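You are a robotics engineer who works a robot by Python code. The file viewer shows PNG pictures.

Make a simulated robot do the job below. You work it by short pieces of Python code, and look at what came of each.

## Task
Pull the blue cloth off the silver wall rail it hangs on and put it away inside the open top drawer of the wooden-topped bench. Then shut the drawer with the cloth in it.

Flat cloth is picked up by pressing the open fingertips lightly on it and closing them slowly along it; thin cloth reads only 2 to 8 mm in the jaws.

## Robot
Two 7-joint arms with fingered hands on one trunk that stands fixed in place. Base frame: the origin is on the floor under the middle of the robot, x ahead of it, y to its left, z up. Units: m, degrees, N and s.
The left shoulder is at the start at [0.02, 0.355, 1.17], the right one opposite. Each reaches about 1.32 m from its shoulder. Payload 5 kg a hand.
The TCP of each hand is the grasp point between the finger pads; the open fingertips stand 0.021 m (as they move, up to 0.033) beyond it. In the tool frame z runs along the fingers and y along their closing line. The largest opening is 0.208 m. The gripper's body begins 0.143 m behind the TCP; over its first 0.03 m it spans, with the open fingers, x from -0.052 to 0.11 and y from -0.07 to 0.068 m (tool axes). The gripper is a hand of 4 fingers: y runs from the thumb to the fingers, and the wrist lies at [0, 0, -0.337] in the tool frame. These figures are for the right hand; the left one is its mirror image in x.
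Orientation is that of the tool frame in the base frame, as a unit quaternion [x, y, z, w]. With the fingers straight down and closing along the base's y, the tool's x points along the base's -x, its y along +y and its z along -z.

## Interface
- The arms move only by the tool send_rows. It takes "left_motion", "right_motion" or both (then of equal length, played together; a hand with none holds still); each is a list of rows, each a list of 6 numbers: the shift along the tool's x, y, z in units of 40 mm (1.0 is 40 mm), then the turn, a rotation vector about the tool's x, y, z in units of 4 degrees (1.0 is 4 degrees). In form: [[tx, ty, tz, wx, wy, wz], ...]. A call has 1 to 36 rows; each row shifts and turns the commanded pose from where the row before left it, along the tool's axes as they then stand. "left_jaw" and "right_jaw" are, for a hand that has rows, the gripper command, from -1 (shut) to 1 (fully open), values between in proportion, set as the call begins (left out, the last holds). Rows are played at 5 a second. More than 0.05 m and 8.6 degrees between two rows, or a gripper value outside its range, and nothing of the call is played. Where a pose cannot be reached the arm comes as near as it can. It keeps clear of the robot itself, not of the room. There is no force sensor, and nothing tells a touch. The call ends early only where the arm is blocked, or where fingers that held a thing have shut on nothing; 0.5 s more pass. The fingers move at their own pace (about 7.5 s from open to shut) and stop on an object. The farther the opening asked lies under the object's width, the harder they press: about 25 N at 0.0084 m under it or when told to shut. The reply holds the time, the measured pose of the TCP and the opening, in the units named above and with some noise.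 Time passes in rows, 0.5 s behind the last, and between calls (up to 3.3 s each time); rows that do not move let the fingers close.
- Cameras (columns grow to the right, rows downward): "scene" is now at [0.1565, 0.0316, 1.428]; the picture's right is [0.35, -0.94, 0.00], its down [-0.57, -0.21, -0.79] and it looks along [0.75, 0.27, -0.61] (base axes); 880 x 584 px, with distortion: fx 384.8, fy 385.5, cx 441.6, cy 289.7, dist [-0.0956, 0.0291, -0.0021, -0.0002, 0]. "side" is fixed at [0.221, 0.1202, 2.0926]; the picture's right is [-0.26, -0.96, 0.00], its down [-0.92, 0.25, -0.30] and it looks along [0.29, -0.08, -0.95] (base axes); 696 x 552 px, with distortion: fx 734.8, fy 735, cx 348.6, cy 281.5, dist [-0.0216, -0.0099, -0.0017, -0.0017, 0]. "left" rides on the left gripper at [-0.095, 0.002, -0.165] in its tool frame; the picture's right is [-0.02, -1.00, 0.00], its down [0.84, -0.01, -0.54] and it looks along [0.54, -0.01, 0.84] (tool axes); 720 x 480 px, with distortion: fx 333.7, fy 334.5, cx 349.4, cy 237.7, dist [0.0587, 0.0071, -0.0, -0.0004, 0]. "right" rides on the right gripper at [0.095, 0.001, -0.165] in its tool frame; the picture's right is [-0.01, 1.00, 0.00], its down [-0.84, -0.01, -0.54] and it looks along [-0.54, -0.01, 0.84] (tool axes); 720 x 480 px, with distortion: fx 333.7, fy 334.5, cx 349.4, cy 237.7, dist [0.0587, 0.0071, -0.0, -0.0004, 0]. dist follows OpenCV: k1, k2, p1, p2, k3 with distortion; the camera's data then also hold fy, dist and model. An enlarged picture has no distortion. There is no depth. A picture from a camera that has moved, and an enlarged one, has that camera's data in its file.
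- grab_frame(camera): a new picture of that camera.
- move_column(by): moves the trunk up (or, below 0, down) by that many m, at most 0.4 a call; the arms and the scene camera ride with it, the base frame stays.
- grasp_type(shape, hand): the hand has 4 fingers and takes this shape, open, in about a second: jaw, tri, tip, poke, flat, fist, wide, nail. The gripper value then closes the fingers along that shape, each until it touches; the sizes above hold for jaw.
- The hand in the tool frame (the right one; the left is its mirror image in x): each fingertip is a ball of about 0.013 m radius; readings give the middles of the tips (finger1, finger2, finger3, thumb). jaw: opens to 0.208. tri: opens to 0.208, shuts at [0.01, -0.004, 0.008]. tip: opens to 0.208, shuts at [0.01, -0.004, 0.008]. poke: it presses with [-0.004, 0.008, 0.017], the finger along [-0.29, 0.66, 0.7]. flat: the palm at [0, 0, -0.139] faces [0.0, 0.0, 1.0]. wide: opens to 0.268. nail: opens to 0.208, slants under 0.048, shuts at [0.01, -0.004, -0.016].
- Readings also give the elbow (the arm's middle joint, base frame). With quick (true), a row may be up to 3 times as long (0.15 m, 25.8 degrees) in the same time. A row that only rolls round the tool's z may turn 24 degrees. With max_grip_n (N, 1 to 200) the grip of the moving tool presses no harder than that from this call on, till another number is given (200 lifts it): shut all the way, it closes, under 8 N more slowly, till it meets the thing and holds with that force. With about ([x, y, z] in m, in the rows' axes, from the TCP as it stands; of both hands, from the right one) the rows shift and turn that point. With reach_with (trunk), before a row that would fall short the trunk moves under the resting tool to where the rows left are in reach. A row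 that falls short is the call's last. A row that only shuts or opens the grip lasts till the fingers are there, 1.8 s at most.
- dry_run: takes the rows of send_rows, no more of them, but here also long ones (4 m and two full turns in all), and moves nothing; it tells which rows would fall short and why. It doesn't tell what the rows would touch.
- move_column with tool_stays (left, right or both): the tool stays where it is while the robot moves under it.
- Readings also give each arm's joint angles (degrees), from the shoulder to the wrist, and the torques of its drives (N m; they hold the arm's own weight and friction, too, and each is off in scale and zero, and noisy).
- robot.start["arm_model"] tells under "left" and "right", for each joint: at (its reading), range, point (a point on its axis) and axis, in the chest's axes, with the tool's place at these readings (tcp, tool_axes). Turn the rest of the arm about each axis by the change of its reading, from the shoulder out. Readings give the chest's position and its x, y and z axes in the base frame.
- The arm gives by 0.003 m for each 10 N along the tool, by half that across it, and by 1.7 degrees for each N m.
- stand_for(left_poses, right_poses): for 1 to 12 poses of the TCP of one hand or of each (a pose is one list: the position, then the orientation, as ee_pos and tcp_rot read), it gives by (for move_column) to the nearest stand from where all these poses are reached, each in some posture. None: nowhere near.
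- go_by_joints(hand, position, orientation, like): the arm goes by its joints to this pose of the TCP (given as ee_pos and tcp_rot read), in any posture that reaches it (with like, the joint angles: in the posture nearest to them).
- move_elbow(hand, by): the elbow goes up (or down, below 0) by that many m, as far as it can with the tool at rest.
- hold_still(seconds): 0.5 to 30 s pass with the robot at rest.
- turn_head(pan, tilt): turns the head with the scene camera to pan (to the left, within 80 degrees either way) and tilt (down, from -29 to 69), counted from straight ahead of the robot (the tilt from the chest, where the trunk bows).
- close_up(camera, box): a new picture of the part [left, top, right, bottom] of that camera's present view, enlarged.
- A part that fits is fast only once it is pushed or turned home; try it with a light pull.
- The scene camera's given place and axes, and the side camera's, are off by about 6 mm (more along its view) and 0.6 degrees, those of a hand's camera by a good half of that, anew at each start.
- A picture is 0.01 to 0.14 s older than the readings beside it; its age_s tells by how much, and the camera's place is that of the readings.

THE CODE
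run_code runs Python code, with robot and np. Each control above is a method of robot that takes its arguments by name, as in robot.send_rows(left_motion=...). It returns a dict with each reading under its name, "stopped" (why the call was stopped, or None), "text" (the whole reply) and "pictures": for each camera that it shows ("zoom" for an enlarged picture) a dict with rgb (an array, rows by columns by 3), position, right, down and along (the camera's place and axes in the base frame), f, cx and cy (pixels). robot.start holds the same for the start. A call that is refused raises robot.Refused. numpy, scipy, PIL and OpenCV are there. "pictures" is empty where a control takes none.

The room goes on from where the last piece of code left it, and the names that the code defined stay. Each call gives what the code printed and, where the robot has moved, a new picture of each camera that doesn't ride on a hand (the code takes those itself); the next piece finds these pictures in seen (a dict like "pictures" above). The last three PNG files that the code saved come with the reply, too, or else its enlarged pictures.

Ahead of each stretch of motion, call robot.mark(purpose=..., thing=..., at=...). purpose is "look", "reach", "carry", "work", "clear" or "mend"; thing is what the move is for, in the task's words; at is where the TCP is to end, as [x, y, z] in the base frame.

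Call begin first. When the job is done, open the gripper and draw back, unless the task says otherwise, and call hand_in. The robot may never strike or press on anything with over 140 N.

Request:
begin()

```text
The code runs in /workdir/runs/start0.
time: 0.0
left_ee_pos: [0.8747, 0.1376, 1.0924]
left_tcp_rot: [-0.001, 1.0, 0.0, -0.001]
left_opening: 0.2076
left_shape: jaw
left_fingertips: [[-0.0287, 0.1172, 0.008], [0.0288, 0.1172, 0.0079], [0.0288, -0.1169, 0.0074], [-0.0294, -0.1169, 0.0074]]
left_joint angles: [112.3, 9.7, -102.6, 50.1, -67.8, 97.5, -50.6]
left_joint torques: [71.99, 3.39, 19.9, -7.35, -0.1, -0.07, -0.04]
left_elbow: [0.4942, 0.4055, 1.353]
right_ee_pos: [0.6493, -0.1867, 1.1554]
right_tcp_rot: [-0.079, 0.997, 0.0, 0.0]
right_opening: 0.2078
right_shape: jaw
right_fingertips: [[0.0284, 0.1157, 0.0094], [-0.0286, 0.1158, 0.0093], [-0.029, -0.1151, 0.0089], [0.0293, -0.1164, 0.0082]]
right_joint angles: [109.3, 30.4, -79.0, 93.5, -71.2, 109.0, 148.8]
right_joint torques: [52.8, 1.97, 30.47, -5.9, -0.21, 1.15, -0.53]
right_elbow: [0.4506, -0.5819, 1.3279]
trunk travel left (down, up): [-0.548, 0.073]
chest position: [-0.0004, 0.0003, 1.1706]
chest axes: [[1.0, 0.0, -0.0016], [0.0, 1.0, 0.0], [0.0016, 0.0, 1.0]]
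head pan, tilt: [20.2, 37.4]
at 0 s; pictures: scene, side
```

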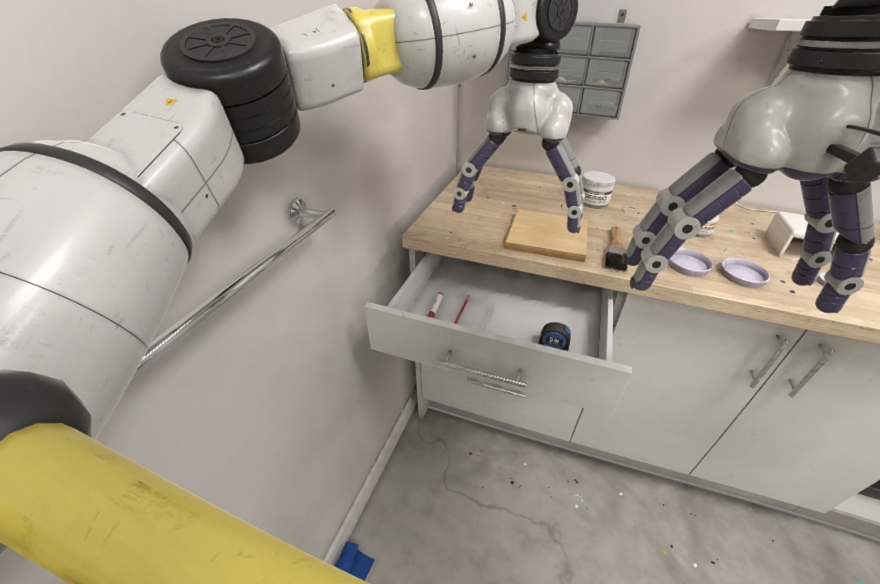

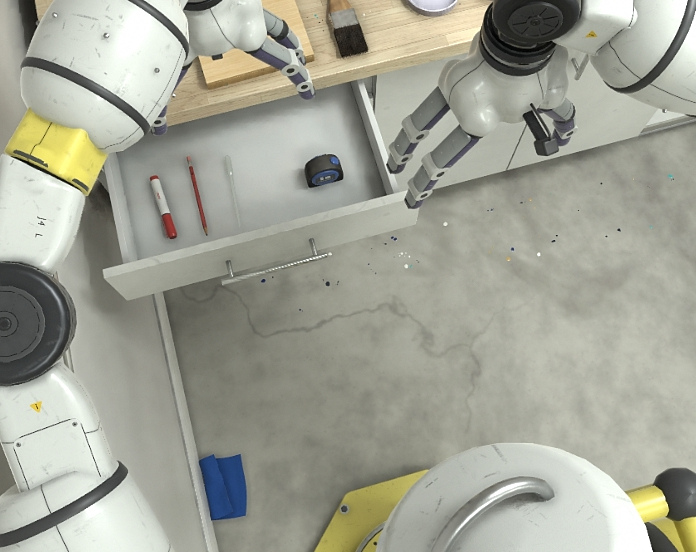

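```python
import cv2, json
from PIL import Image
from scipy.spatial.transform import Rotation as R
s=robot.start
print(s.keys())
for k,v in s['pictures'].items():
    print(k,{a:b for a,b in v.items() if a!='rgb'})
print(s['arm_model'])
def ray(p,uv):
    K=np.array([[p['f'],0,p['cx']],[0,p.get('fy',p['f']),p['cy']],[0,0,1]],float)
    d=np.array(p.get('dist',[0]*5),float) if p.get('dist') is not None else np.zeros(5)
    x=cv2.undistortPointsIter(np.array([[uv]],float),K,d,None,None,(3,100,1e-9))[0,0]
    v=np.array(p['right'])*x[0]+np.array(p['down'])*x[1]+np.array(p['along'])
    return np.array(p['position'],float),v/np.linalg.norm(v)
def tri(*obs):
    A=np.zeros((3,3));b=np.zeros(3);rs=[]
    for p,uv in obs:
        o,v=ray(p,uv);M=np.eye(3)-np.outer(v,v);A+=M;b+=M@o;rs.append((o,M))
    X=np.linalg.solve(A,b)
    return X.round(4),[round(float(np.linalg.norm(M@(X-o))),4) for o,M in rs]
def onz(p,uv,z,ax=2):
    o,v=ray(p,uv);return (o+v*(z-o[ax])/v[ax]).round(4)
def proj(p,X):
    K=np.array([[p['f'],0,p['cx']],[0,p.get('fy',p['f']),p['cy']],[0,0,1]],float)
    d=np.array(p.get('dist',[0]*5),float) if p.get('dist') is not None else np.zeros(5)
    X=np.atleast_2d(np.array(X,float))-np.array(p['position'])
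    C=X@np.array([p['right'],p['down'],p['along']]).T
    return cv2.projectPoints(C,np.zeros(3),np.zeros(3),K,d)[0][:,0]
sc=s['pictures']['scene'];sd=s['pictures']['side']
print(tri((sc,(375,559)),(sd,(241,455))))
print(tri((sc,(367,303)),(sd,(104,269))))
print(tri((sc,(525,384)),(sd,(331,255))))
l=robot.grab_frame(camera='left');r=robot.grab_frame(camera='right')
Image.fromarray(l['pictures']['left']['rgb']).save('l.png');Image.fromarray(r['pictures']['right']['rgb']).save('r.png')
z=robot.close_up(camera='side',box=[150,420,310,550]);Image.fromarray(z['pictures']['zoom']['rgb']).save('z.png')
```

```text
dict_keys(['stopped', 'text', 'time', 'left_ee_pos', 'left_tcp_rot', 'left_opening', 'left_shape', 'left_fingertips', 'left_joint angles', 'left_joint torques', 'left_elbow', 'right_ee_pos', 'right_tcp_rot', 'right_opening', 'right_shape', 'right_fingertips', 'right_joint angles', 'right_joint torques', 'right_elbow', 'trunk travel left (down, up)', 'chest position', 'chest axes', 'head pan, tilt', 'pictures', 'arm_model'])
scene {'position': array([0.1565, 0.0316, 1.428 ]), 'right': array([ 0.3456, -0.9384,  0.    ]), 'down': array([-0.5697, -0.2099, -0.7946]), 'along': array([ 0.7456,  0.2746, -0.6071]), 'f': 384.8, 'cx': 441.6, 'cy': 289.7, 'fy': 385.5, 'dist': array([-0.0956,  0.0291, -0.0021, -0.0002,  0.    ]), 'model': 'radial', 'age_s': 0.025}
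right {'position': array([ 0.555 , -0.2013,  1.32  ]), 'right': array([-1.441e-01,  9.895e-01,  7.000e-04]), 'down': array([0.8334, 0.121 , 0.5392]), 'along': array([ 0.5335,  0.0782, -0.8422]), 'f': 333.7, 'cx': 349.4, 'cy': 237.7, 'fy': 334.5, 'dist': array([ 0.0587,  0.0071, -0.    , -0.0004,  0.    ]), 'model': 'radial', 'age_s': 0.034}
left {'position': array([0.9691, 0.1399, 1.258 ]), 'right': array([ 1.370e-02, -9.999e-01, -1.000e-04]), 'down': array([-0.8426, -0.0117,  0.5384]), 'along': array([-0.5383, -0.0073, -0.8427]), 'f': 333.7, 'cx': 349.4, 'cy': 237.7, 'fy': 334.5, 'dist': array([ 0.0587,  0.0071, -0.    , -0.0004,  0.    ]), 'model': 'radial', 'age_s': 0.023}
side {'position': array([0.221 , 0.1202, 2.0926]), 'right': array([-0.2643, -0.9644,  0.    ]), 'down': array([-0.9193,  0.252 , -0.3023]), 'along': array([ 0.2915, -0.0799, -0.9532]), 'f': 734.8, 'cx': 348.6, 'cy': 281.5, 'fy': 735.0, 'dist': array([-0.0216, -0.0099, -0.0017, -0.0017,  0.    ]), 'model': 'radial', 'age_s': 0.024}
{'left': {'at': [112.27, 9.71, -102.59, 50.06, -67.79, 97.55, -50.56], 'range': [[-66.0, 170.0], [-23.0, 147.0], [-147.0, 147.0], [2.0, 144.0], [-164.0, 164.0], [-115.0, 115.0], [-172.0, 172.0]], 'point': [[0.02, 0.2686, 0.0], [0.02, 0.3553, 0.0], [0.1595, 0.3811, 0.0571], [0.4936, 0.4055, 0.1851], [0.6293, 0.3386, 0.2191], [0.8742, 0.1373, 0.2616], [0.8743, 0.1373, 0.2066]], 'axis': [[0.0, -1.0, 0.0], [-0.3789, 0.0, 0.9254], [-0.9122, -0.1687, -0.3734], [0.3358, 0.2148, -0.9171], [-0.7657, 0.6293, -0.133], [0.6348, 0.7727, 0.0012], [-0.002, 0.0001, 1.0]], 'slides': [False, False, False, False, False, False, False], 'tcp': [0.8749, 0.1372, -0.0755], 'tool_axes': [[-1.0, -0.0007, -0.002], [-0.0007, 1.0, -0.0001], [0.002, -0.0001, -1.0]]}, 'right': {'at': [109.28, 30.44, -78.95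, 93.55, -71.22, 109.01, 148.78], 'range': [[-66.0, 170.0], [-23.0, 147.0], [-147.0, 147.0], [2.0, 144.0], [-164.0, 164.0], [-115.0, 115.0], [-172.0, 172.0]], 'point': [[0.02, -0.2686, 0.0], [0.02, -0.3553, 0.0], [0.1445, -0.4328, 0.0435], [0.4499, -0.5821, 0.1579], [0.5344, -0.4671, 0.2184], [0.648, -0.1869, 0.3229], [0.6481, -0.1869, 0.2679]], 'axis': [[0.0, -1.0, 0.0], [0.3302, 0.0, -0.9439], [0.8138, -0.5067, 0.2846], [-0.4157, -0.1652, 0.8944], [0.355, 0.8759, 0.3268], [-0.9266, 0.376, -0.0013], [0.0016, 0.0005, -1.0]], 'slides': [False, False, False, False, False, False, False], 'tcp': [0.6485, -0.1867, -0.0142], 'tool_axes': [[-0.9873, -0.1588, -0.0017], [-0.1588, 0.9873, 0.0002], [0.0016, 0.0005, -1.0]]}}
(array([0.4385, 0.3482, 0.1418]), [0.0039, 0.0039])
(array([0.7285, 0.4236, 0.8761]), [0.001, 0.001])
(array([0.6622, 0.0381, 0.8326]), [0.0061, 0.0061])
at 0 s; pictures: l.png, r.png, z.png
```

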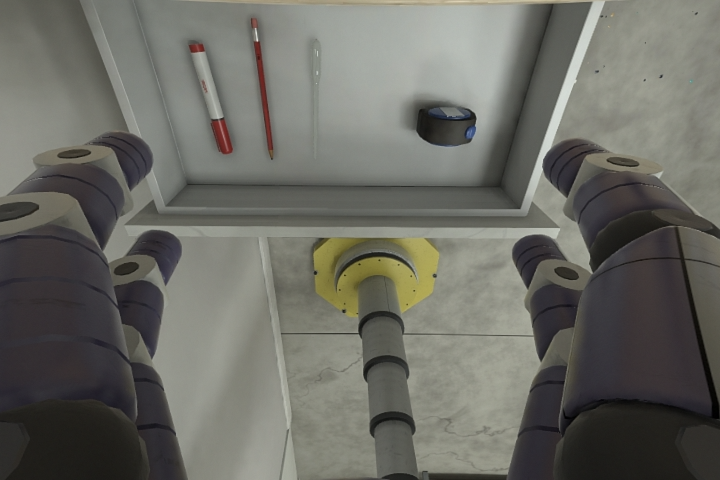

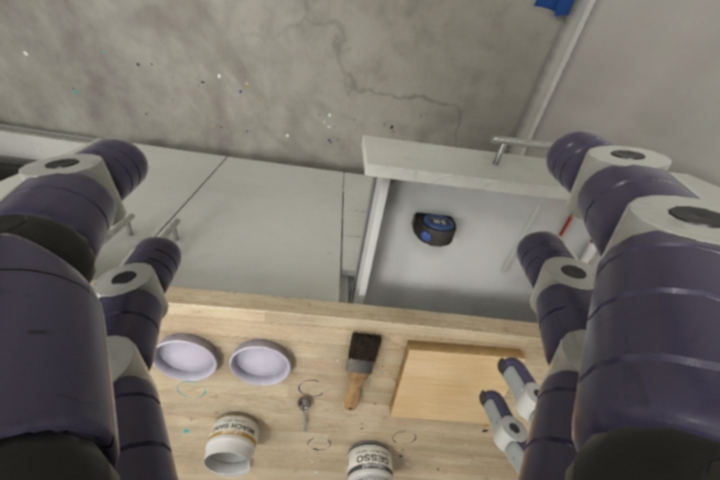

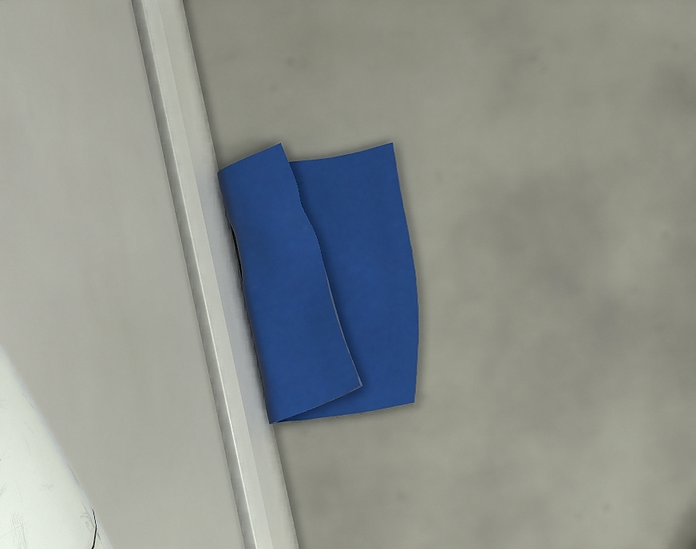

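```python
L0=l['pictures']['left'];R0=r['pictures']['right'];zs=z['pictures']['zoom']
def zoom(cam,box,name):
    p=robot.close_up(camera=cam,box=box)['pictures']['zoom'];Image.fromarray(p['rgb']).save(name);return p
z1=zoom('scene',[300,504,420,584],'z1.png')
z2=zoom('scene',[60,180,360,450],'z2.png')
z3=zoom('right',[500,0,620,80],'z3.png')
for uv in [(394,143),(415,403),(270,423),(218,172),(281,143),(362,386)]:
    print(uv,onz(zs,uv,0))
for uv in [(172,330),(218,548)]: print(onz(sd,uv,0))
for uv in [(414,412),(335,557)]: print(onz(sc,uv,0))
for uv in [(268,250),(290,425)]: print(onz(L0,uv,0))
```

```text
(394, 143) [0.4539 0.3676 0.    ]
(415, 403) [0.2894 0.391  0.    ]
(270, 423) [0.3022 0.4843 0.    ]
(218, 172) [0.4664 0.4844 0.    ]
(281, 143) [0.4737 0.4401 0.    ]
(362, 386) [0.3088 0.4219 0.    ]
[0.8537 0.4828 0.    ]
[0.228 0.482 0.   ]
[1.0468 0.4875 0.    ]
[0.43   0.5058 0.    ]
[0.094  0.4995 0.    ]
[-1.3368  0.5091  0.    ]
at 0 s; pictures: z1.png, z2.png, z3.png
```

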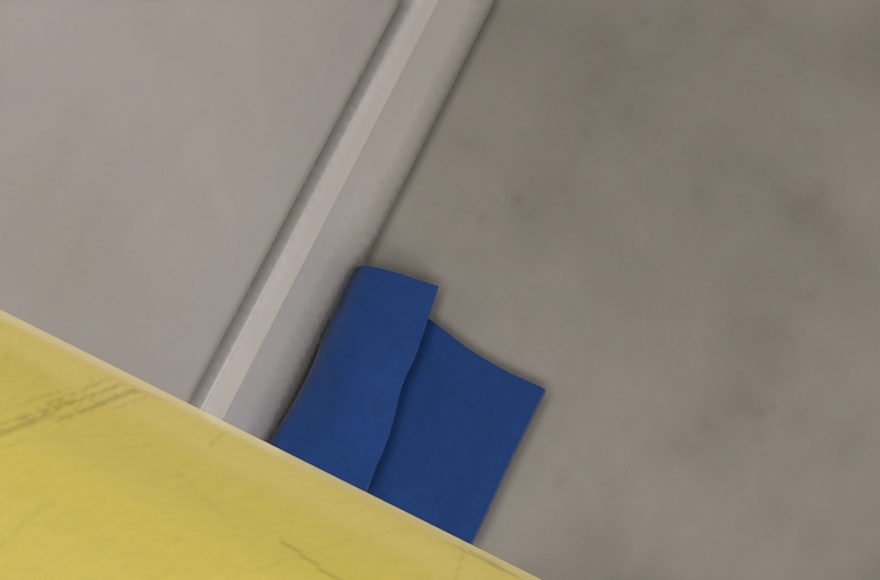

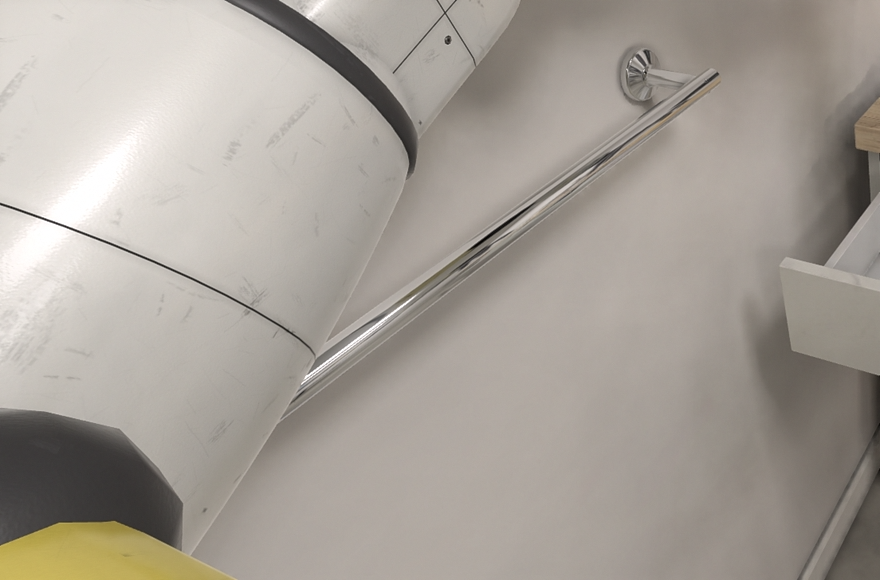

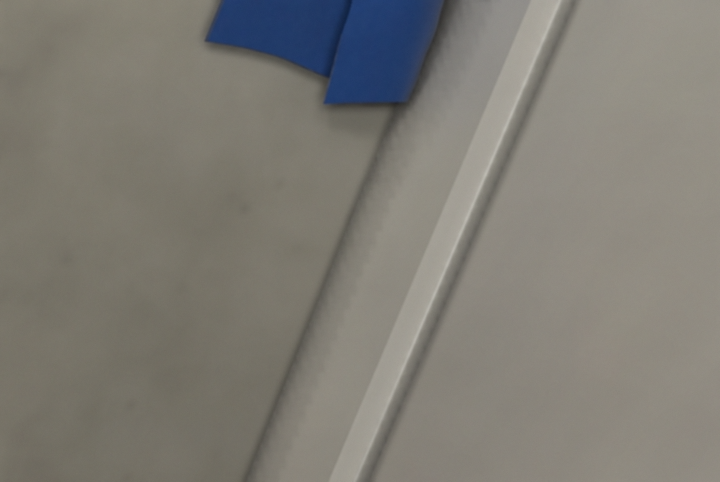

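```python
print('cloth corners')
print(tri((zs,(394,143)),(z1,(545,389)),(z3,(205,41))))
print(tri((zs,(281,143)),(z1,(438,286)),(z3,(324,103))))
print(tri((zs,(218,172)),(z1,(358,267)),(z3,(408,102))))
print(onz(z1,(545,389),0),onz(z3,(205,41),0))
print('skirt bottom',onz(z1,(495,0),0),onz(z1,(370,255),0),onz(z3,(243,480),0),onz(z3,(385,120),0),onz(zs,(185,0),0),onz(zs,(298,548),0))
for y in (0.49,0.5,0.51,0.52): print('mount',y,onz(z2,(637,74),y,1), 'skirt top',onz(z1,(403,0),y,1),onz(zs,(135,0),y,1),onz(z3,(573,0),y,1))
for y in (0.42,0.44,0.46): print('rail',y,onz(z2,(714,77),y,1),onz(z2,(300,385),y,1))
print('drawer front top corners')
print(tri((sc,(367,303)),(sd,(104,269)),(L0,(126,236))))
print(tri((sc,(632,372)),(L0,(560,237)),(R0,(362,166))))
print(robot.stand_for(left_poses=[[0.38,0.41,0.02,0,1,0,0]]))
print(robot.stand_for(right_poses=[[0.38,0.41,0.02,0.707,0.707,0,0]]))
print(robot.stand_for(right_poses=[[0.38,0.41,0.02,-0.707,0.707,0,0]]))
z4=zoom('side',[0,200,260,552],'z4.png')
z5=zoom('scene',[340,220,660,440],'z5.png')
z6=zoom('side',[80,40,440,320],'z6.png')
```

```text
cloth corners
(array([0.4555, 0.3631, 0.0369]), [0.0057, 0.0106, 0.0073])
(array([0.4734, 0.4322, 0.0459]), [0.0052, 0.0099, 0.0074])
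(array([0.4665, 0.475 , 0.0459]), [0.0057, 0.0096, 0.0068])
[0.4722 0.3792 0.    ] [0.4507 0.3715 0.    ]
skirt bottom [0.6246 0.4931 0.    ] [ 0.4926  0.4922 -0.    ] [0.6524 0.4857 0.    ] [0.4706 0.4835 0.    ] [0.5831 0.4827 0.    ] [0.2229 0.483  0.    ]
mount 0.49 [0.6479 0.49   1.1302] skirt top [0.5615 0.49   0.1438] [0.5682 0.49   0.1339] [0.4186 0.49   0.1158]
mount 0.5 [0.6586 0.5    1.1237] skirt top [0.5703 0.5    0.1158] [0.5776 0.5    0.0809] [0.4166 0.5    0.0984]
mount 0.51 [0.6694 0.51   1.1172] skirt top [0.5791 0.51   0.0878] [0.587 0.51  0.028] [0.4147 0.51   0.081 ]
mount 0.52 [0.6801 0.52   1.1107] skirt top [0.588  0.52   0.0597] [ 0.5964  0.52   -0.025 ] [0.4127 0.52   0.0636]
rail 0.42 [0.6621 0.42   1.1326] [0.2899 0.42   1.1334]
rail 0.44 [0.6881 0.44   1.1174] [0.2968 0.44   1.1182]
rail 0.46 [0.7142 0.46   1.1022] [0.3037 0.46   1.1031]
drawer front top corners
(array([0.727 , 0.424 , 0.8797]), [0.003, 0.0007, 0.0035])
(array([ 0.7241, -0.1522,  0.8653]), [0.0063, 0.0017, 0.0069])
{'stopped': None, 'text': 'by: -0.2', 'by': -0.2, 'pictures': {}}
{'stopped': None, 'text': 'by: None', 'by': None, 'pictures': {}}
{'stopped': None, 'text': 'by: None', 'by': None, 'pictures': {}}
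at 0 s; pictures: scene, side, z4.png, z5.png, z6.png
```

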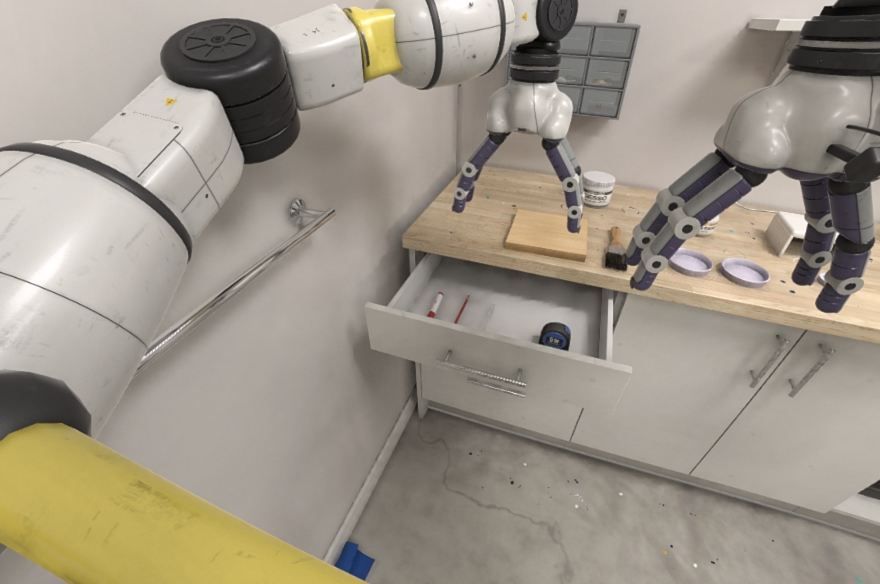

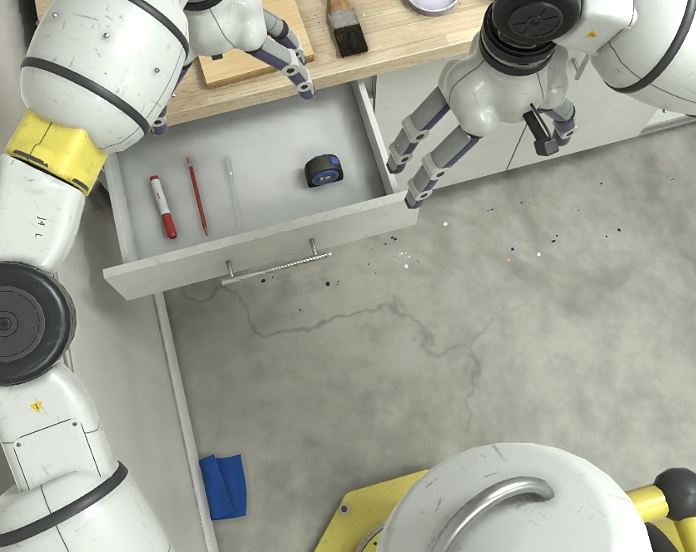

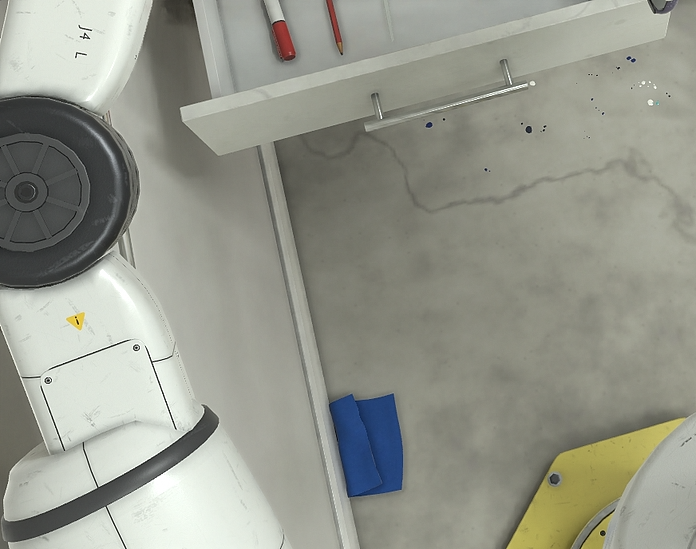

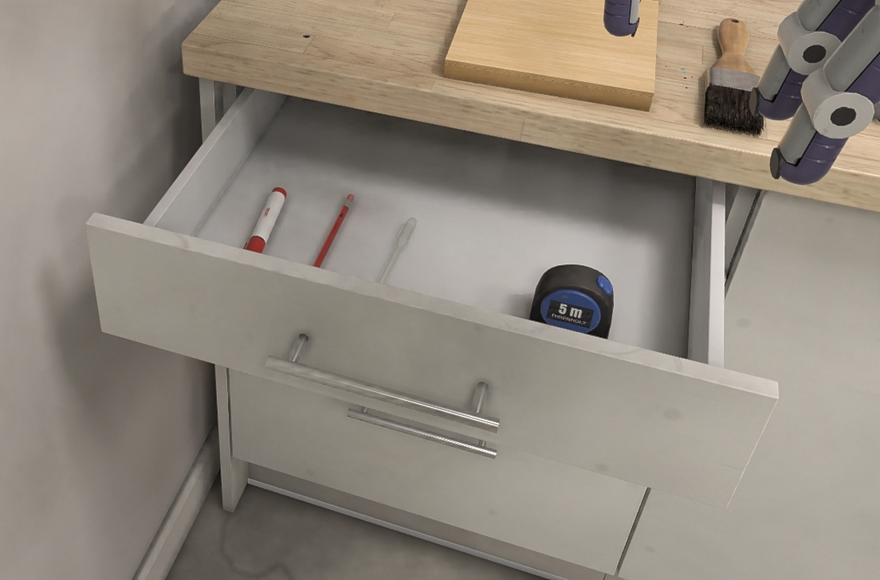

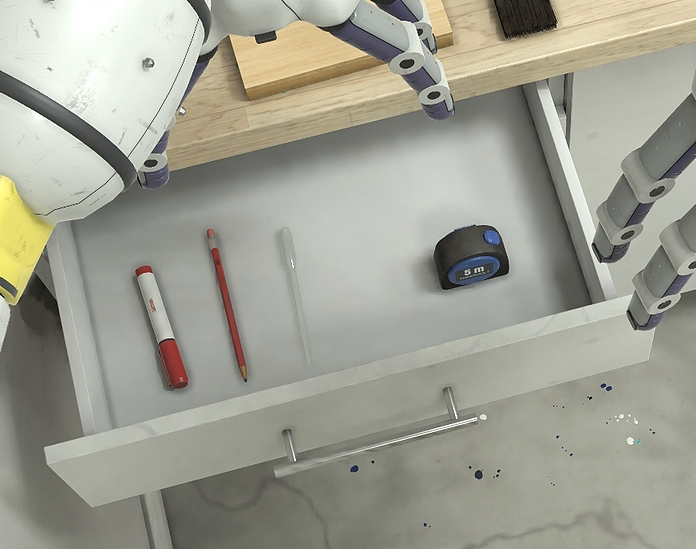

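```python
AM=s['arm_model']
def fk(q,side='left',chest=np.array([0,0,1.17])):
    m=AM[side];Rm=np.eye(3);t=np.zeros(3);P=[];A=[];T=[]
    for i in range(7):
        p=np.array(m['point'][i]);a=np.array(m['axis'][i]);a=a/np.linalg.norm(a)
        P.append(Rm@p+t+chest);A.append(Rm@a)
        Ri=cv2.Rodrigues(a*np.radians(q[i]-m['at'][i]))[0]
        t=t+Rm@(p-Ri@p);Rm=Rm@Ri;T.append((Rm.copy(),t+chest))
    return np.array(P),np.array(A),Rm@np.array(m['tcp'])+t+chest,Rm@np.array(m['tool_axes']).T
P,A,tcp,Rt=fk([0]*7);print(P.round(3),A.round(2),tcp.round(3),Rt.round(2))
# rail from side + scene plane
o1,v1=ray(z2,(714,77));_,v2=ray(z2,(300,385));n=np.cross(v1,v2)
for uv in [(125,245),(131,245),(119,245)]:
    o,v=ray(z4,uv);print('rail',o+v*((o1-o)@n)/(v@n))
def rows_to(p0,q0,p1,q1,n):
    R0=R.from_quat(q0);R1=R.from_quat(q1);rv=(R0.inv()*R1).as_rotvec()/n
    rows=[];Rc=R0
    for i in range(n):
        d=Rc.inv().apply((np.array(p1)-np.array(p0))/n)
        rows.append(list(d/0.04)+list(np.degrees(rv)/4));Rc=Rc*R.from_rotvec(rv)
    return [[float(x) for x in r_] for r_ in rows]
qg=R.from_matrix(np.array([[0,1,0],[1,0,0],[0,0,-1]]).T).as_quat()
rw=rows_to(s['left_ee_pos'],s['left_tcp_rot'],[0.5,0.05,1.0],qg,12)+rows_to([0.5,0.05,1.0],qg,[0.45,0.05,0.4],qg,12)+rows_to([0.45,0.05,0.4],qg,[0.38,0.41,0.02],qg,12)
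d=robot.dry_run(left_motion=rw);print(d)
for zz in (0.02,0.05,0.1,0.15,0.2,0.3): print(zz,robot.stand_for(left_poses=[[0.38,0.41,zz]+list(map(float,qg))])['text'])
```

```text
[[0.02  0.269 1.17 ]
 [0.02  0.355 1.17 ]
 [0.02  0.355 1.017]
 [0.057 0.355 0.66 ]
 [0.02  0.355 0.51 ]
 [0.02  0.355 0.19 ]
 [0.02  0.355 0.135]] [[ 0. -1.  0.]
 [ 1.  0. -0.]
 [ 0. -0.  1.]
 [ 0. -1. -0.]
 [ 0. -0.  1.]
 [ 0. -1. -0.]
 [ 0. -0.  1.]] [ 0.02   0.355 -0.147] [[-0.  1. -0.]
 [ 1.  0.  0.]
 [ 0. -0. -1.]]
rail [0.51268856 0.43133281 1.12433385]
rail [0.50981987 0.42475028 1.12932809]
rail [0.51558715 0.43798396 1.11928755]
{'stopped': None, 'text': 'every row is in reach\nleft fingertips at the last pose, as now bent (base frame): [[0.501, 0.381, 0.011], [0.501, 0.439, 0.011], [0.267, 0.439, 0.011], [0.267, 0.381, 0.011]]', 'every row is in reach': '', 'left fingertips at the last pose, as now bent (base frame)': [[0.501, 0.381, 0.011], [0.501, 0.439, 0.011], [0.267, 0.439, 0.011], [0.267, 0.381, 0.011]], 'pictures': {}}
0.02 by: -0.2
0.05 by: -0.1
0.1 by: -0.1
0.15 by: 0.0
0.2 by: 0.0
0.3 by: 0.0
at 0 s; pictures: scene, side
```

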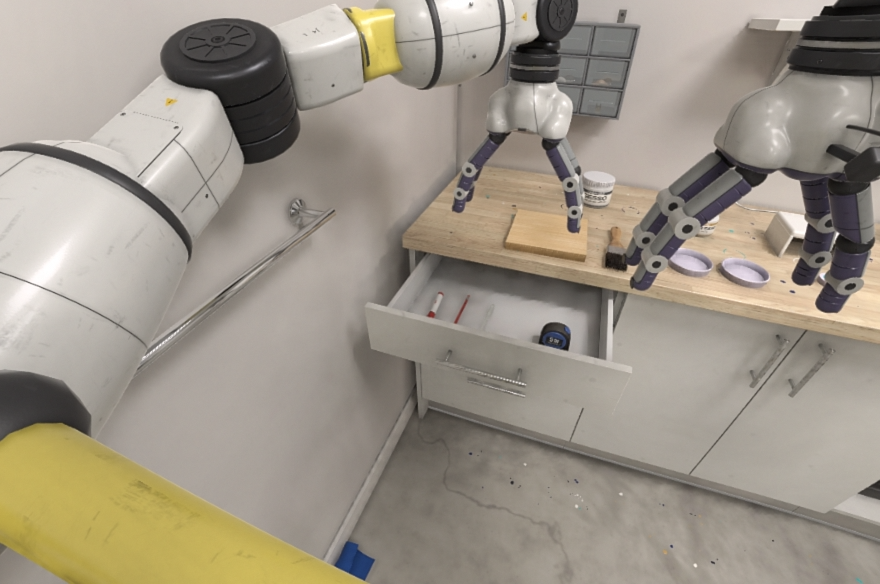

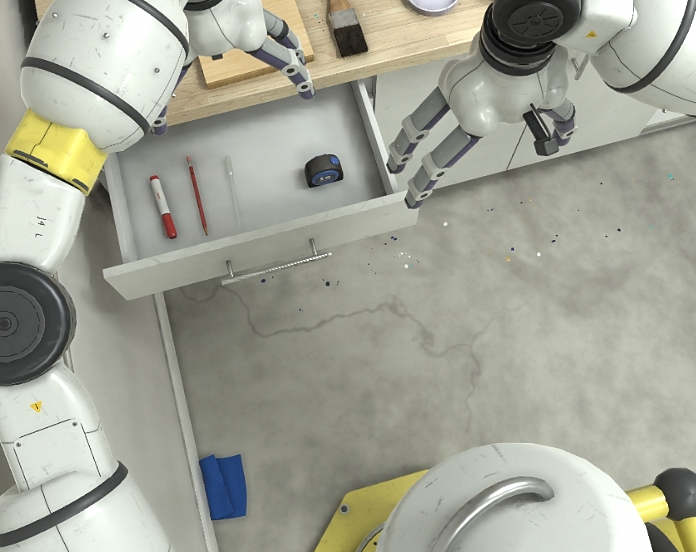

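```python
q0=np.array(s['left_joint angles']);P,A,tcp,Rt=fk(q0)
def axd(p,uv,o2,a):
    o,v=ray(p,uv);n=np.cross(v,a);n/=np.linalg.norm(n)
    t=np.linalg.lstsq(np.c_[v,-a],o2-o,rcond=None)[0]
    return round(t[1],3),round(abs((o-o2)@n),3)
print('upper scene')
for uv in [(92,435),(115,405),(143,355),(170,300),(190,258),(240,175),(0,145),(40,141),(90,135),(160,78)]: print(uv,axd(sc,uv,P[1],-A[2]))
print('upper side')
for uv in [(283,540),(255,480),(217,420),(190,385),(165,310),(130,265),(0,500),(40,445),(0,310)]: print(uv,axd(z4,uv,P[1],-A[2]))
print('fore side')
for uv in [(188,40),(175,90),(140,130),(105,155),(82,215),(22,65),(40,20),(20,120),(5,160)]: print(uv,axd(sd,uv,P[5],A[4]))
print('fore scene')
for uv in [(430,88),(480,78),(510,52),(395,78),(350,95),(305,109)]: print(uv,axd(sc,uv,P[5],A[4]))
print('elbow')
for uv in [(162,55),(282,48),(299,125),(245,160)]: print(uv,axd(sc,uv,P[3],A[3]))
print('hand')
for uv in [(511,55),(559,55),(490,100),(573,105),(488,130),(570,135)]: print(uv,axd(sc,uv,tcp,Rt[:,2]))
for nm,p in (('sc',sc),('sd',sd)):
    im=p['rgb'].copy()
    pts=np.vstack([P[1:],tcp])
    for a,b in zip(pts[:-1],pts[1:]):
        for X in np.linspace(a,b,12):
            if (X-p['position'])@p['along']>0.15:
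                u=proj(p,X)[0];cv2.circle(im,(int(u[0]),int(u[1])),2,(255,0,0),-1)
    for x in np.arange(0.1,0.7,0.05):
        u=proj(p,[x,0.431,1.124])[0];cv2.circle(im,(int(u[0]),int(u[1])),2,(0,200,0),-1)
    Image.fromarray(im).save(nm+'.png')
print('base',onz(sd,(347,492),0.02),onz(sd,(315,551),0.02),onz(sd,(428,470),0.02))
z7=zoom('left',[200,230,560,480],'z7.png')
```

```text
upper scene
(92, 435) (np.float64(0.166), np.float64(0.083))
(115, 405) (np.float64(0.19), np.float64(0.087))
(143, 355) (np.float64(0.233), np.float64(0.088))
(170, 300) (np.float64(0.285), np.float64(0.085))
(190, 258) (np.float64(0.33), np.float64(0.083))
(240, 175) (np.float64(0.442), np.float64(0.083))
(0, 145) (np.float64(0.337), np.float64(0.066))
(40, 141) (np.float64(0.357), np.float64(0.054))
(90, 135) (np.float64(0.389), np.float64(0.035))
(160, 78) (np.float64(0.489), np.float64(0.027))
upper side
(283, 540) (np.float64(0.217), np.float64(0.076))
(255, 480) (np.float64(0.265), np.float64(0.077))
(217, 420) (np.float64(0.316), np.float64(0.072))
(190, 385) (np.float64(0.347), np.float64(0.067))
(165, 310) (np.float64(0.402), np.float64(0.074))
(130, 265) (np.float64(0.44), np.float64(0.066))
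(0, 500) (np.float64(0.339), np.float64(0.067))
(40, 445) (np.float64(0.358), np.float64(0.032))
(0, 310) (np.float64(0.45), np.float64(0.017))
fore side
(188, 40) (np.float64(0.109), np.float64(0.063))
(175, 90) (np.float64(0.167), np.float64(0.075))
(140, 130) (np.float64(0.226), np.float64(0.061))
(105, 155) (np.float64(0.268), np.float64(0.041))
(82, 215) (np.float64(0.338), np.float64(0.048))
(22, 65) (np.float64(0.226), np.float64(0.071))
(40, 20) (np.float64(0.176), np.float64(0.077))
(20, 120) (np.float64(0.277), np.float64(0.048))
(5, 160) (np.float64(0.321), np.float64(0.043))
fore scene
(430, 88) (np.float64(0.214), np.float64(0.075))
(480, 78) (np.float64(0.13), np.float64(0.079))
(510, 52) (np.float64(0.066), np.float64(0.054))
(395, 78) (np.float64(0.261), np.float64(0.051))
(350, 95) (np.float64(0.328), np.float64(0.057))
(305, 109) (np.float64(0.389), np.float64(0.059))
elbow
(162, 55) (np.float64(-0.052), np.float64(0.041))
(282, 48) (np.float64(-0.039), np.float64(0.07))
(299, 125) (np.float64(0.056), np.float64(0.067))
(245, 160) (np.float64(0.091), np.float64(0.009))
hand
(511, 55) (np.float64(-0.268), np.float64(0.036))
(559, 55) (np.float64(-0.271), np.float64(0.04))
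(490, 100) (np.float64(-0.198), np.float64(0.066))
(573, 105) (np.float64(-0.198), np.float64(0.075))
(488, 130) (np.float64(-0.147), np.float64(0.066))
(570, 135) (np.float64(-0.149), np.float64(0.079))
base [0.2766 0.1092 0.02  ] [0.1525 0.2312 0.02  ] [ 0.2737 -0.1204  0.02  ]
at 0 s; pictures: sc.png, sd.png, z7.png
```

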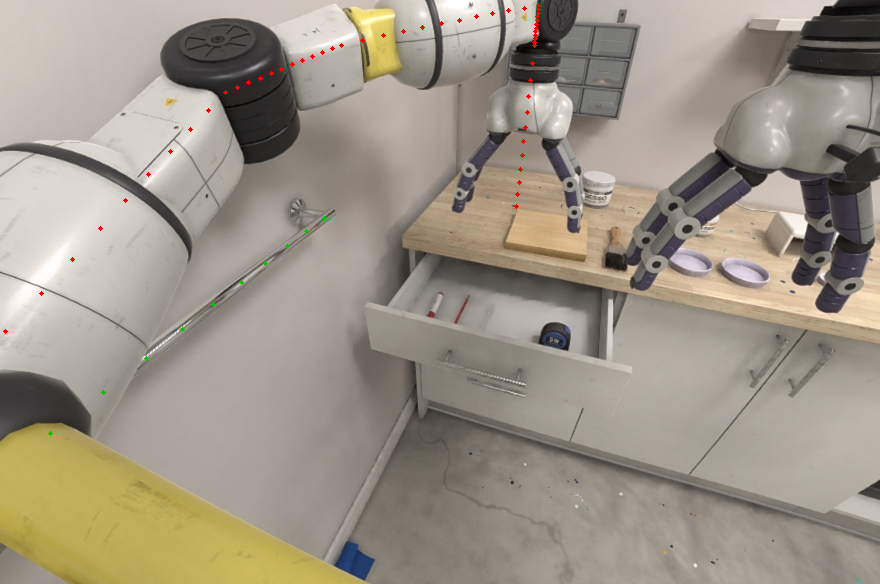

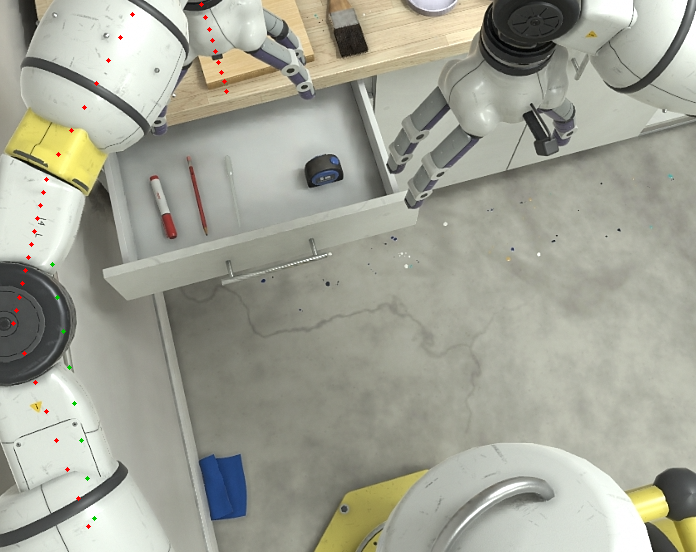

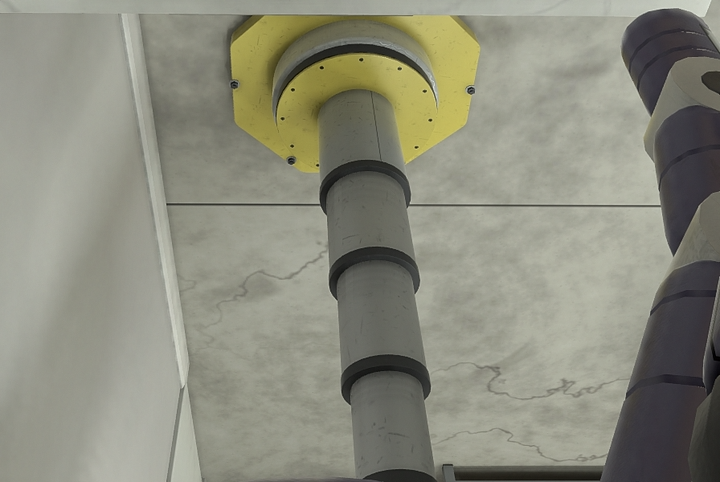

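```python
from scipy.optimize import least_squares, minimize
print('bench edge',tri((z5,(445,58)),(z6,(245,89))), tri((z5,(655,93)),(z6,(452,31))))
print('handle',tri((z5,(498,425)),(z6,(478,420))),tri((z5,(267,362)),(z6,(275,472))))
print('front bottom',tri((z5,(101,331)),(z6,(93,506))))
RNG=np.array(AM['left']['range'])
def spheres(q,side='left',op=0.208,cloth=0):
    P,A,t,Rt=fk(q,side);S=[]
    u=(P[2]-P[1]);u/=np.linalg.norm(u);f=P[4]-P[5];f/=np.linalg.norm(f)
    for a in np.arange(0.08,0.33,0.03): S.append([*(P[1]+u*a),0.082])
    S.append([*((P[1]+u*0.33+P[3])/2),0.072])
    for a in (-0.025,0.025): S.append([*(P[3]+A[3]*a),0.075])
    for a,r_ in ((0.39,.065),(0.31,.06),(0.21,.078),(0.16,.079),(0.11,.072),(0,0.065)): S.append([*(P[5]+f*a),r_])
    sg=-1 if side=='left' else 1;h=op/2+0.013
    loc=[(0,0,-0.27,.045),(0,0,-0.18,.085),(sg*0.095,0,-0.165,.035)]
    for sx in (-1,1):
        for sy in (-1,1):
            loc+= [(sx*.03,sy*(0.04+h/2),-0.06,.025),(sx*.029,sy*h,0.008,.015)]
    for x,y,z_,r_ in loc: S.append([*(t+Rt@np.array([x,y,z_])),r_])
    if cloth:
        S.append([*(t+np.array([0,0,-cloth+0.06])),0.06])
    return np.array(S),t,Rt
SR=spheres(s['right_joint angles'],'right')[0]
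def dbox(C,lo,hi):
    d=np.maximum(np.array(lo)-C,C-np.array(hi));return np.linalg.norm(np.maximum(d,0),axis=1)+np.minimum(d.max(1),0)
RAILX=0.13
def clear(q,op=0.208,cloth=0):
    S,t,Rt=spheres(q,'left',op,cloth);C=S[:,:3];r_=S[:,3]
    return dict(wall=(0.5-C[:,1]-r_).min(),
      rail=(dbox(C,[RAILX,.431,1.124],[.68,.5,1.124])-0.009-r_).min(),
      drawer=min((dbox(C,[.725,-.155,.73],[1.0,.425,.88])-r_).min(),(dbox(C,[.675,.02,.79],[.73,.25,.83])-r_).min()),
      bench=(dbox(C,[.96,-2,0],[1.6,.5,.95])-r_).min(),
      right=(np.linalg.norm(C[:,None]-SR[None,:,:3],axis=2)-r_[:,None]-SR[None,:,3]).min(),
      body=min((dbox(C[9:],[-.15,-.2,.8],[.16,.2,1.6])-r_[9:]).min(),(np.hypot(C[:,0],C[:,1])-0.09-r_).min(),(dbox(C,[-.2,-.2,0],[.2,.2,.15])-r_).min())),t,Rt
def ik(p,Rm,like,side='left',w=1e-4,fix=None):
    like=np.array(like,float)
    def f(q):
        _,_,t,Rt=fk(q,side)
        e=[t-np.array(p),0.3*R.from_matrix(Rt@Rm.T).as_rotvec(),w*np.radians(q-like)]
        if fix: e.append([0.05*np.radians(q[i]-v) for i,v in fix.items()])
        return np.concatenate(e)
    o=least_squares(f,np.clip(like,RNG[:,0]+1.1,RNG[:,1]-1.1),bounds=(RNG[:,0]+1,RNG[:,1]-1),xtol=1e-12,ftol=1e-12,gtol=1e-14)
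    return o.x,np.linalg.norm(o.fun[:6])
def report(qs,op=0.208,cloth=0,n=21):
    for a,b in zip(qs[:-1],qs[1:]):
        res=[clear(q,op,cloth) for q in np.linspace(a,b,n)]
        T=np.array([x[1] for x in res]);u=T[-1]-T[0];u/=np.linalg.norm(u)
        dev=np.linalg.norm(np.cross(T-T[0],u),axis=1).max()
        print('to',np.round(b,1),T[-1].round(3),'z',res[-1][2][:,2].round(2),'elbow',fk(b)[0][3].round(3))
        print('   ',{k:round(float(min(x[0][k] for x in res)),3) for k in res[0][0]},'dev',round(dev,3),'sink',round(min(T[0,2],T[-1,2])-T[:,2].min(),3),'maxtilt',round(max(np.degrees(np.arccos(min(1,-x[2][2,2]))) for x in res)))
Rg=R.from_euler('x',3,degrees=True).as_matrix()@R.from_quat(qg).as_matrix()
print(Rg)
qC,e=ik([0.38,0.39,0.16],Rg,[0,-8,20,70,0,-60,0],fix={1:-8});print(qC,e,clear(qC)[0])
qG,e=ik([0.38,0.42,0.02],Rg,qC);print(qG,e,clear(qG)[0],fk(qG)[0][3])
want=dict(wall=0.04,rail=0.03,drawer=0.07,bench=0.07,right=0.07,body=0.06)
def cost(x,qa,qb,op=0.208,cloth=0,want=want,wt=0.02):
    W=[qa]+list(x.reshape(-1,7))+[qb];e=[]
    for a,b in zip(W[:-1],W[1:]):
        e+=list(np.radians(b-a)*0.02)
        res=[clear(q,op,cloth) for q in np.linspace(a,b,9)]
        T=np.array([x[1] for x in res])
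        e+=list(np.diff(T,axis=0).ravel()*0.2)
        e+=list(3*np.maximum(0,np.linalg.norm(T-np.linspace(T[0],T[-1],9),axis=1)-0.14))
        for c,t,Rt in res[1:]:
            e+=[(4 if k in('rail',) else 2)*max(0,want[k]-c[k]) for k in want]
            e+=list(wt*Rt[:2,2])
    return np.array(e)
lo=RNG[:,0]+np.array([5,3,6,5,6,6,6]);hi=RNG[:,1]-6
x0=np.array([[120,-19,-130,95,-45,40,-20],[55,-19,-70,55,-30,0,0]],float).ravel()
o=least_squares(cost,x0,args=(q0,qC),bounds=(np.tile(lo,2),np.tile(hi,2)),diff_step=1e-3,max_nfev=60)
W1=[q0]+list(o.x.reshape(-1,7))+[qC];print(o.cost);report(W1);print(clear(q0)[0])
```

```text
bench edge (array([1.0022, 0.1712, 0.9384]), [0.0002, 0.0002]) (array([ 1.0152, -0.0301,  0.9337]), [0.0014, 0.0014])
handle (array([0.6675, 0.0402, 0.8233]), [0.0022, 0.0022]) (array([0.6711, 0.2352, 0.8161]), [0.0008, 0.0008])
front bottom (array([0.7088, 0.4212, 0.7487]), [0.002, 0.002])
[[ 0.          1.          0.        ]
 [ 0.99862953  0.          0.05233596]
 [ 0.05233596  0.         -0.99862953]]
[-12.28252665  -7.99998815  11.16932691  86.77047741  -8.60327155
 -72.63163712 -10.16297399] 1.8176897740063854e-08 {'wall': np.float64(0.03442049471749582), 'rail': np.float64(0.06591021906099577), 'drawer': np.float64(0.3514605056279234), 'bench': np.float64(0.44799996638750256), 'right': np.float64(0.5871940578741942), 'body': np.float64(0.036338431429757845)}
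[ -3.50730026  -3.41932004  12.93831087  58.73346201  -6.74158651
 -54.0437961   -9.22091369] 3.582149433624657e-08 {'wall': np.float64(0.004420500064872837), 'rail': np.float64(0.053266995319404084), 'drawer': np.float64(0.4433109893153247), 'bench': np.float64(0.4479999859138062), 'right': np.float64(0.5925685111779568), 'body': np.float64(0.07130187896373076)} [0.02494469 0.33323584 0.65954176]
0.05862916647209978
to [  72.5  -20.  -101.6   48.1   41.1   21.6   61.1] [ 0.677 -0.605  0.908] z [ 0.09 -1.    0.03] elbow [0.463 0.147 1.023]
    {'wall': 0.009, 'rail': 0.008, 'drawer': 0.031, 'bench': 0.09, 'right': 0.011, 'body': 0.157} dev 0.058 sink 0.0 maxtilt 93
to [ -3.    3.8 -34.4  88.3  31.9 -49.3  21. ] [ 0.493 -0.109  0.327] z [ 0.26 -0.64 -0.72] elbow [0.023 0.368 0.659]
    {'wall': 0.036, 'rail': 0.015, 'drawer': 0.052, 'bench': 0.174, 'right': 0.105, 'body': 0.041} dev 0.087 sink 0.0 maxtilt 92
to [-12.3  -8.   11.2  86.8  -8.6 -72.6 -10.2] [0.38 0.39 0.16] z [-0.    0.05 -1.  ] elbow [-0.052  0.292  0.668]
    {'wall': 0.034, 'rail': 0.047, 'drawer': 0.269, 'bench': 0.291, 'right': 0.557, 'body': 0.036} dev 0.092 sink 0.0 maxtilt 44
{'wall': np.float64(0.00876808420732518), 'rail': np.float64(0.01365143725298737), 'drawer': np.float64(0.19165624759948408), 'bench': np.float64(0.13282367047019794), 'right': np.float64(0.17349478860541534), 'body': np.float64(0.20831963246839852)}
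at 0 s; pictures: none, as the robot has not moved
```

```python
Rg=R.from_euler('x',5,degrees=True).as_matrix()@R.from_quat(qg).as_matrix()
qC,e=ik([0.38,0.385,0.14],Rg,[0,-6,20,70,0,-60,0],fix={1:-6});print(qC,e,clear(qC)[0])
want=dict(wall=0.035,rail=0.023,drawer=0.06,bench=0.07,right=0.06,body=0.045)
def cost(x,qa,qb,op=0.208,cloth=0,want=want,wt=0.04):
    W=[qa]+list(x.reshape(-1,7))+[qb];e=[]
    for a,b in zip(W[:-1],W[1:]):
        e+=list(np.radians(b-a)*0.03)
        res=[clear(q,op,cloth) for q in np.linspace(a,b,11)]
        T=np.array([x[1] for x in res])
        e+=list(np.diff(T,axis=0).ravel()*0.3)
        e+=list(3*np.maximum(0,np.linalg.norm(T-np.linspace(T[0],T[-1],11),axis=1)-0.13))
        for c,t,Rt in res[1:]:
            e+=[(12 if k in('rail',) else 3)*max(0,want[k]-c[k]) for k in want]
            e+=list(wt*Rt[:2,2])
    return np.array(e)
sols=[]
for x0 in ([[140,-17,-138,108,-45,30,-30],[55,-20,-75,60,-20,0,0]],
           [[142,-10,-135,105,-55,55,-40],[100,-20,-135,80,-40,25,-20],[45,-20,-60,55,-20,-10,0]]):
    x0=np.array(x0,float);n=len(x0);x0=np.clip(x0,lo+.1,hi-.1).ravel()
    o=least_squares(cost,x0,args=(q0,qC),bounds=(np.tile(lo,n),np.tile(hi,n)),max_nfev=50)
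    W=[q0]+list(o.x.reshape(-1,7))+[qC];print(o.cost);report(W);sols.append(W)
```

```text
[-11.94164484  -6.00002289   7.29438117  83.3242052   -9.83474293
 -70.20874889  -5.13410207] 1.758838877468293e-08 {'wall': np.float64(0.04568806274156857), 'rail': np.float64(0.0641631110381694), 'drawer': np.float64(0.3634739548779264), 'bench': np.float64(0.44799996679849635), 'right': np.float64(0.5899394174811196), 'body': np.float64(0.04946702894599535)}
0.47831076960408786
to [ 122.7    0.7 -116.1  108.6  -57.6  -15.7  -94.3] [ 0.469 -0.409  1.113] z [-0.02 -0.96 -0.27] elbow [0.458 0.328 1.432]
    {'wall': 0.009, 'rail': 0.014, 'drawer': 0.141, 'bench': 0.091, 'right': -0.032, 'body': 0.189} dev 0.159 sink 0.019 maxtilt 74
to [  54.   -19.4 -106.2   48.9  -53.2  -65.3  -20.9] [ 0.814 -0.386  0.762] z [ 0.9  -0.38  0.23] elbow [0.393 0.153 0.886]
    {'wall': 0.059, 'rail': 0.011, 'drawer': 0.076, 'bench': 0.102, 'right': -0.034, 'body': 0.101} dev 0.162 sink 0.0 maxtilt 108
to [-11.9  -6.    7.3  83.3  -9.8 -70.2  -5.1] [0.38  0.385 0.14 ] z [-0.    0.09 -1.  ] elbow [-0.049  0.307  0.666]
    {'wall': 0.046, 'rail': 0.022, 'drawer': 0.028, 'bench': 0.097, 'right': 0.27, 'body': -0.02} dev 0.149 sink 0.0 maxtilt 103
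0.05286498144530802
to [ 163.9    2.9 -138.4  132.1  -78.4   73.5   42.5] [0.568 0.306 1.129] z [ 0.56  0.63 -0.54] elbow [0.188 0.357 1.652]
    {'wall': 0.009, 'rail': 0.014, 'drawer': 0.192, 'bench': 0.133, 'right': 0.041, 'body': 0.065} dev 0.102 sink 0.0 maxtilt 57
to [  56.2  -20.  -129.9   72.2   19.8  -18.9   29.6] [ 0.273 -0.463  0.391] z [-0.04 -0.71 -0.7 ] elbow [0.397 0.154 0.889]
    {'wall': 0.046, 'rail': 0.016, 'drawer': 0.052, 'bench': 0.292, 'right': 0.047, 'body': 0.065} dev 0.074 sink 0.0 maxtilt 57
to [ 18.8  -1.7 -83.5  65.4 -23.9 -66.1  12.2] [ 0.522 -0.114  0.244] z [ 0.65 -0.01 -0.76] elbow [0.188 0.304 0.69 ]
    {'wall': 0.065, 'rail': 0.02, 'drawer': 0.204, 'bench': 0.383, 'right': 0.288, 'body': 0.034} dev 0.101 sink 0.0 maxtilt 47
to [-11.9  -6.    7.3  83.3  -9.8 -70.2  -5.1] [0.38  0.385 0.14 ] z [-0.    0.09 -1.  ] elbow [-0.049  0.307  0.666]
    {'wall': 0.046, 'rail': 0.028, 'drawer': 0.274, 'bench': 0.296, 'right': 0.55, 'body': 0.049} dev 0.068 sink 0.0 maxtilt 41
at 0 s; pictures: none, as the robot has not moved
```

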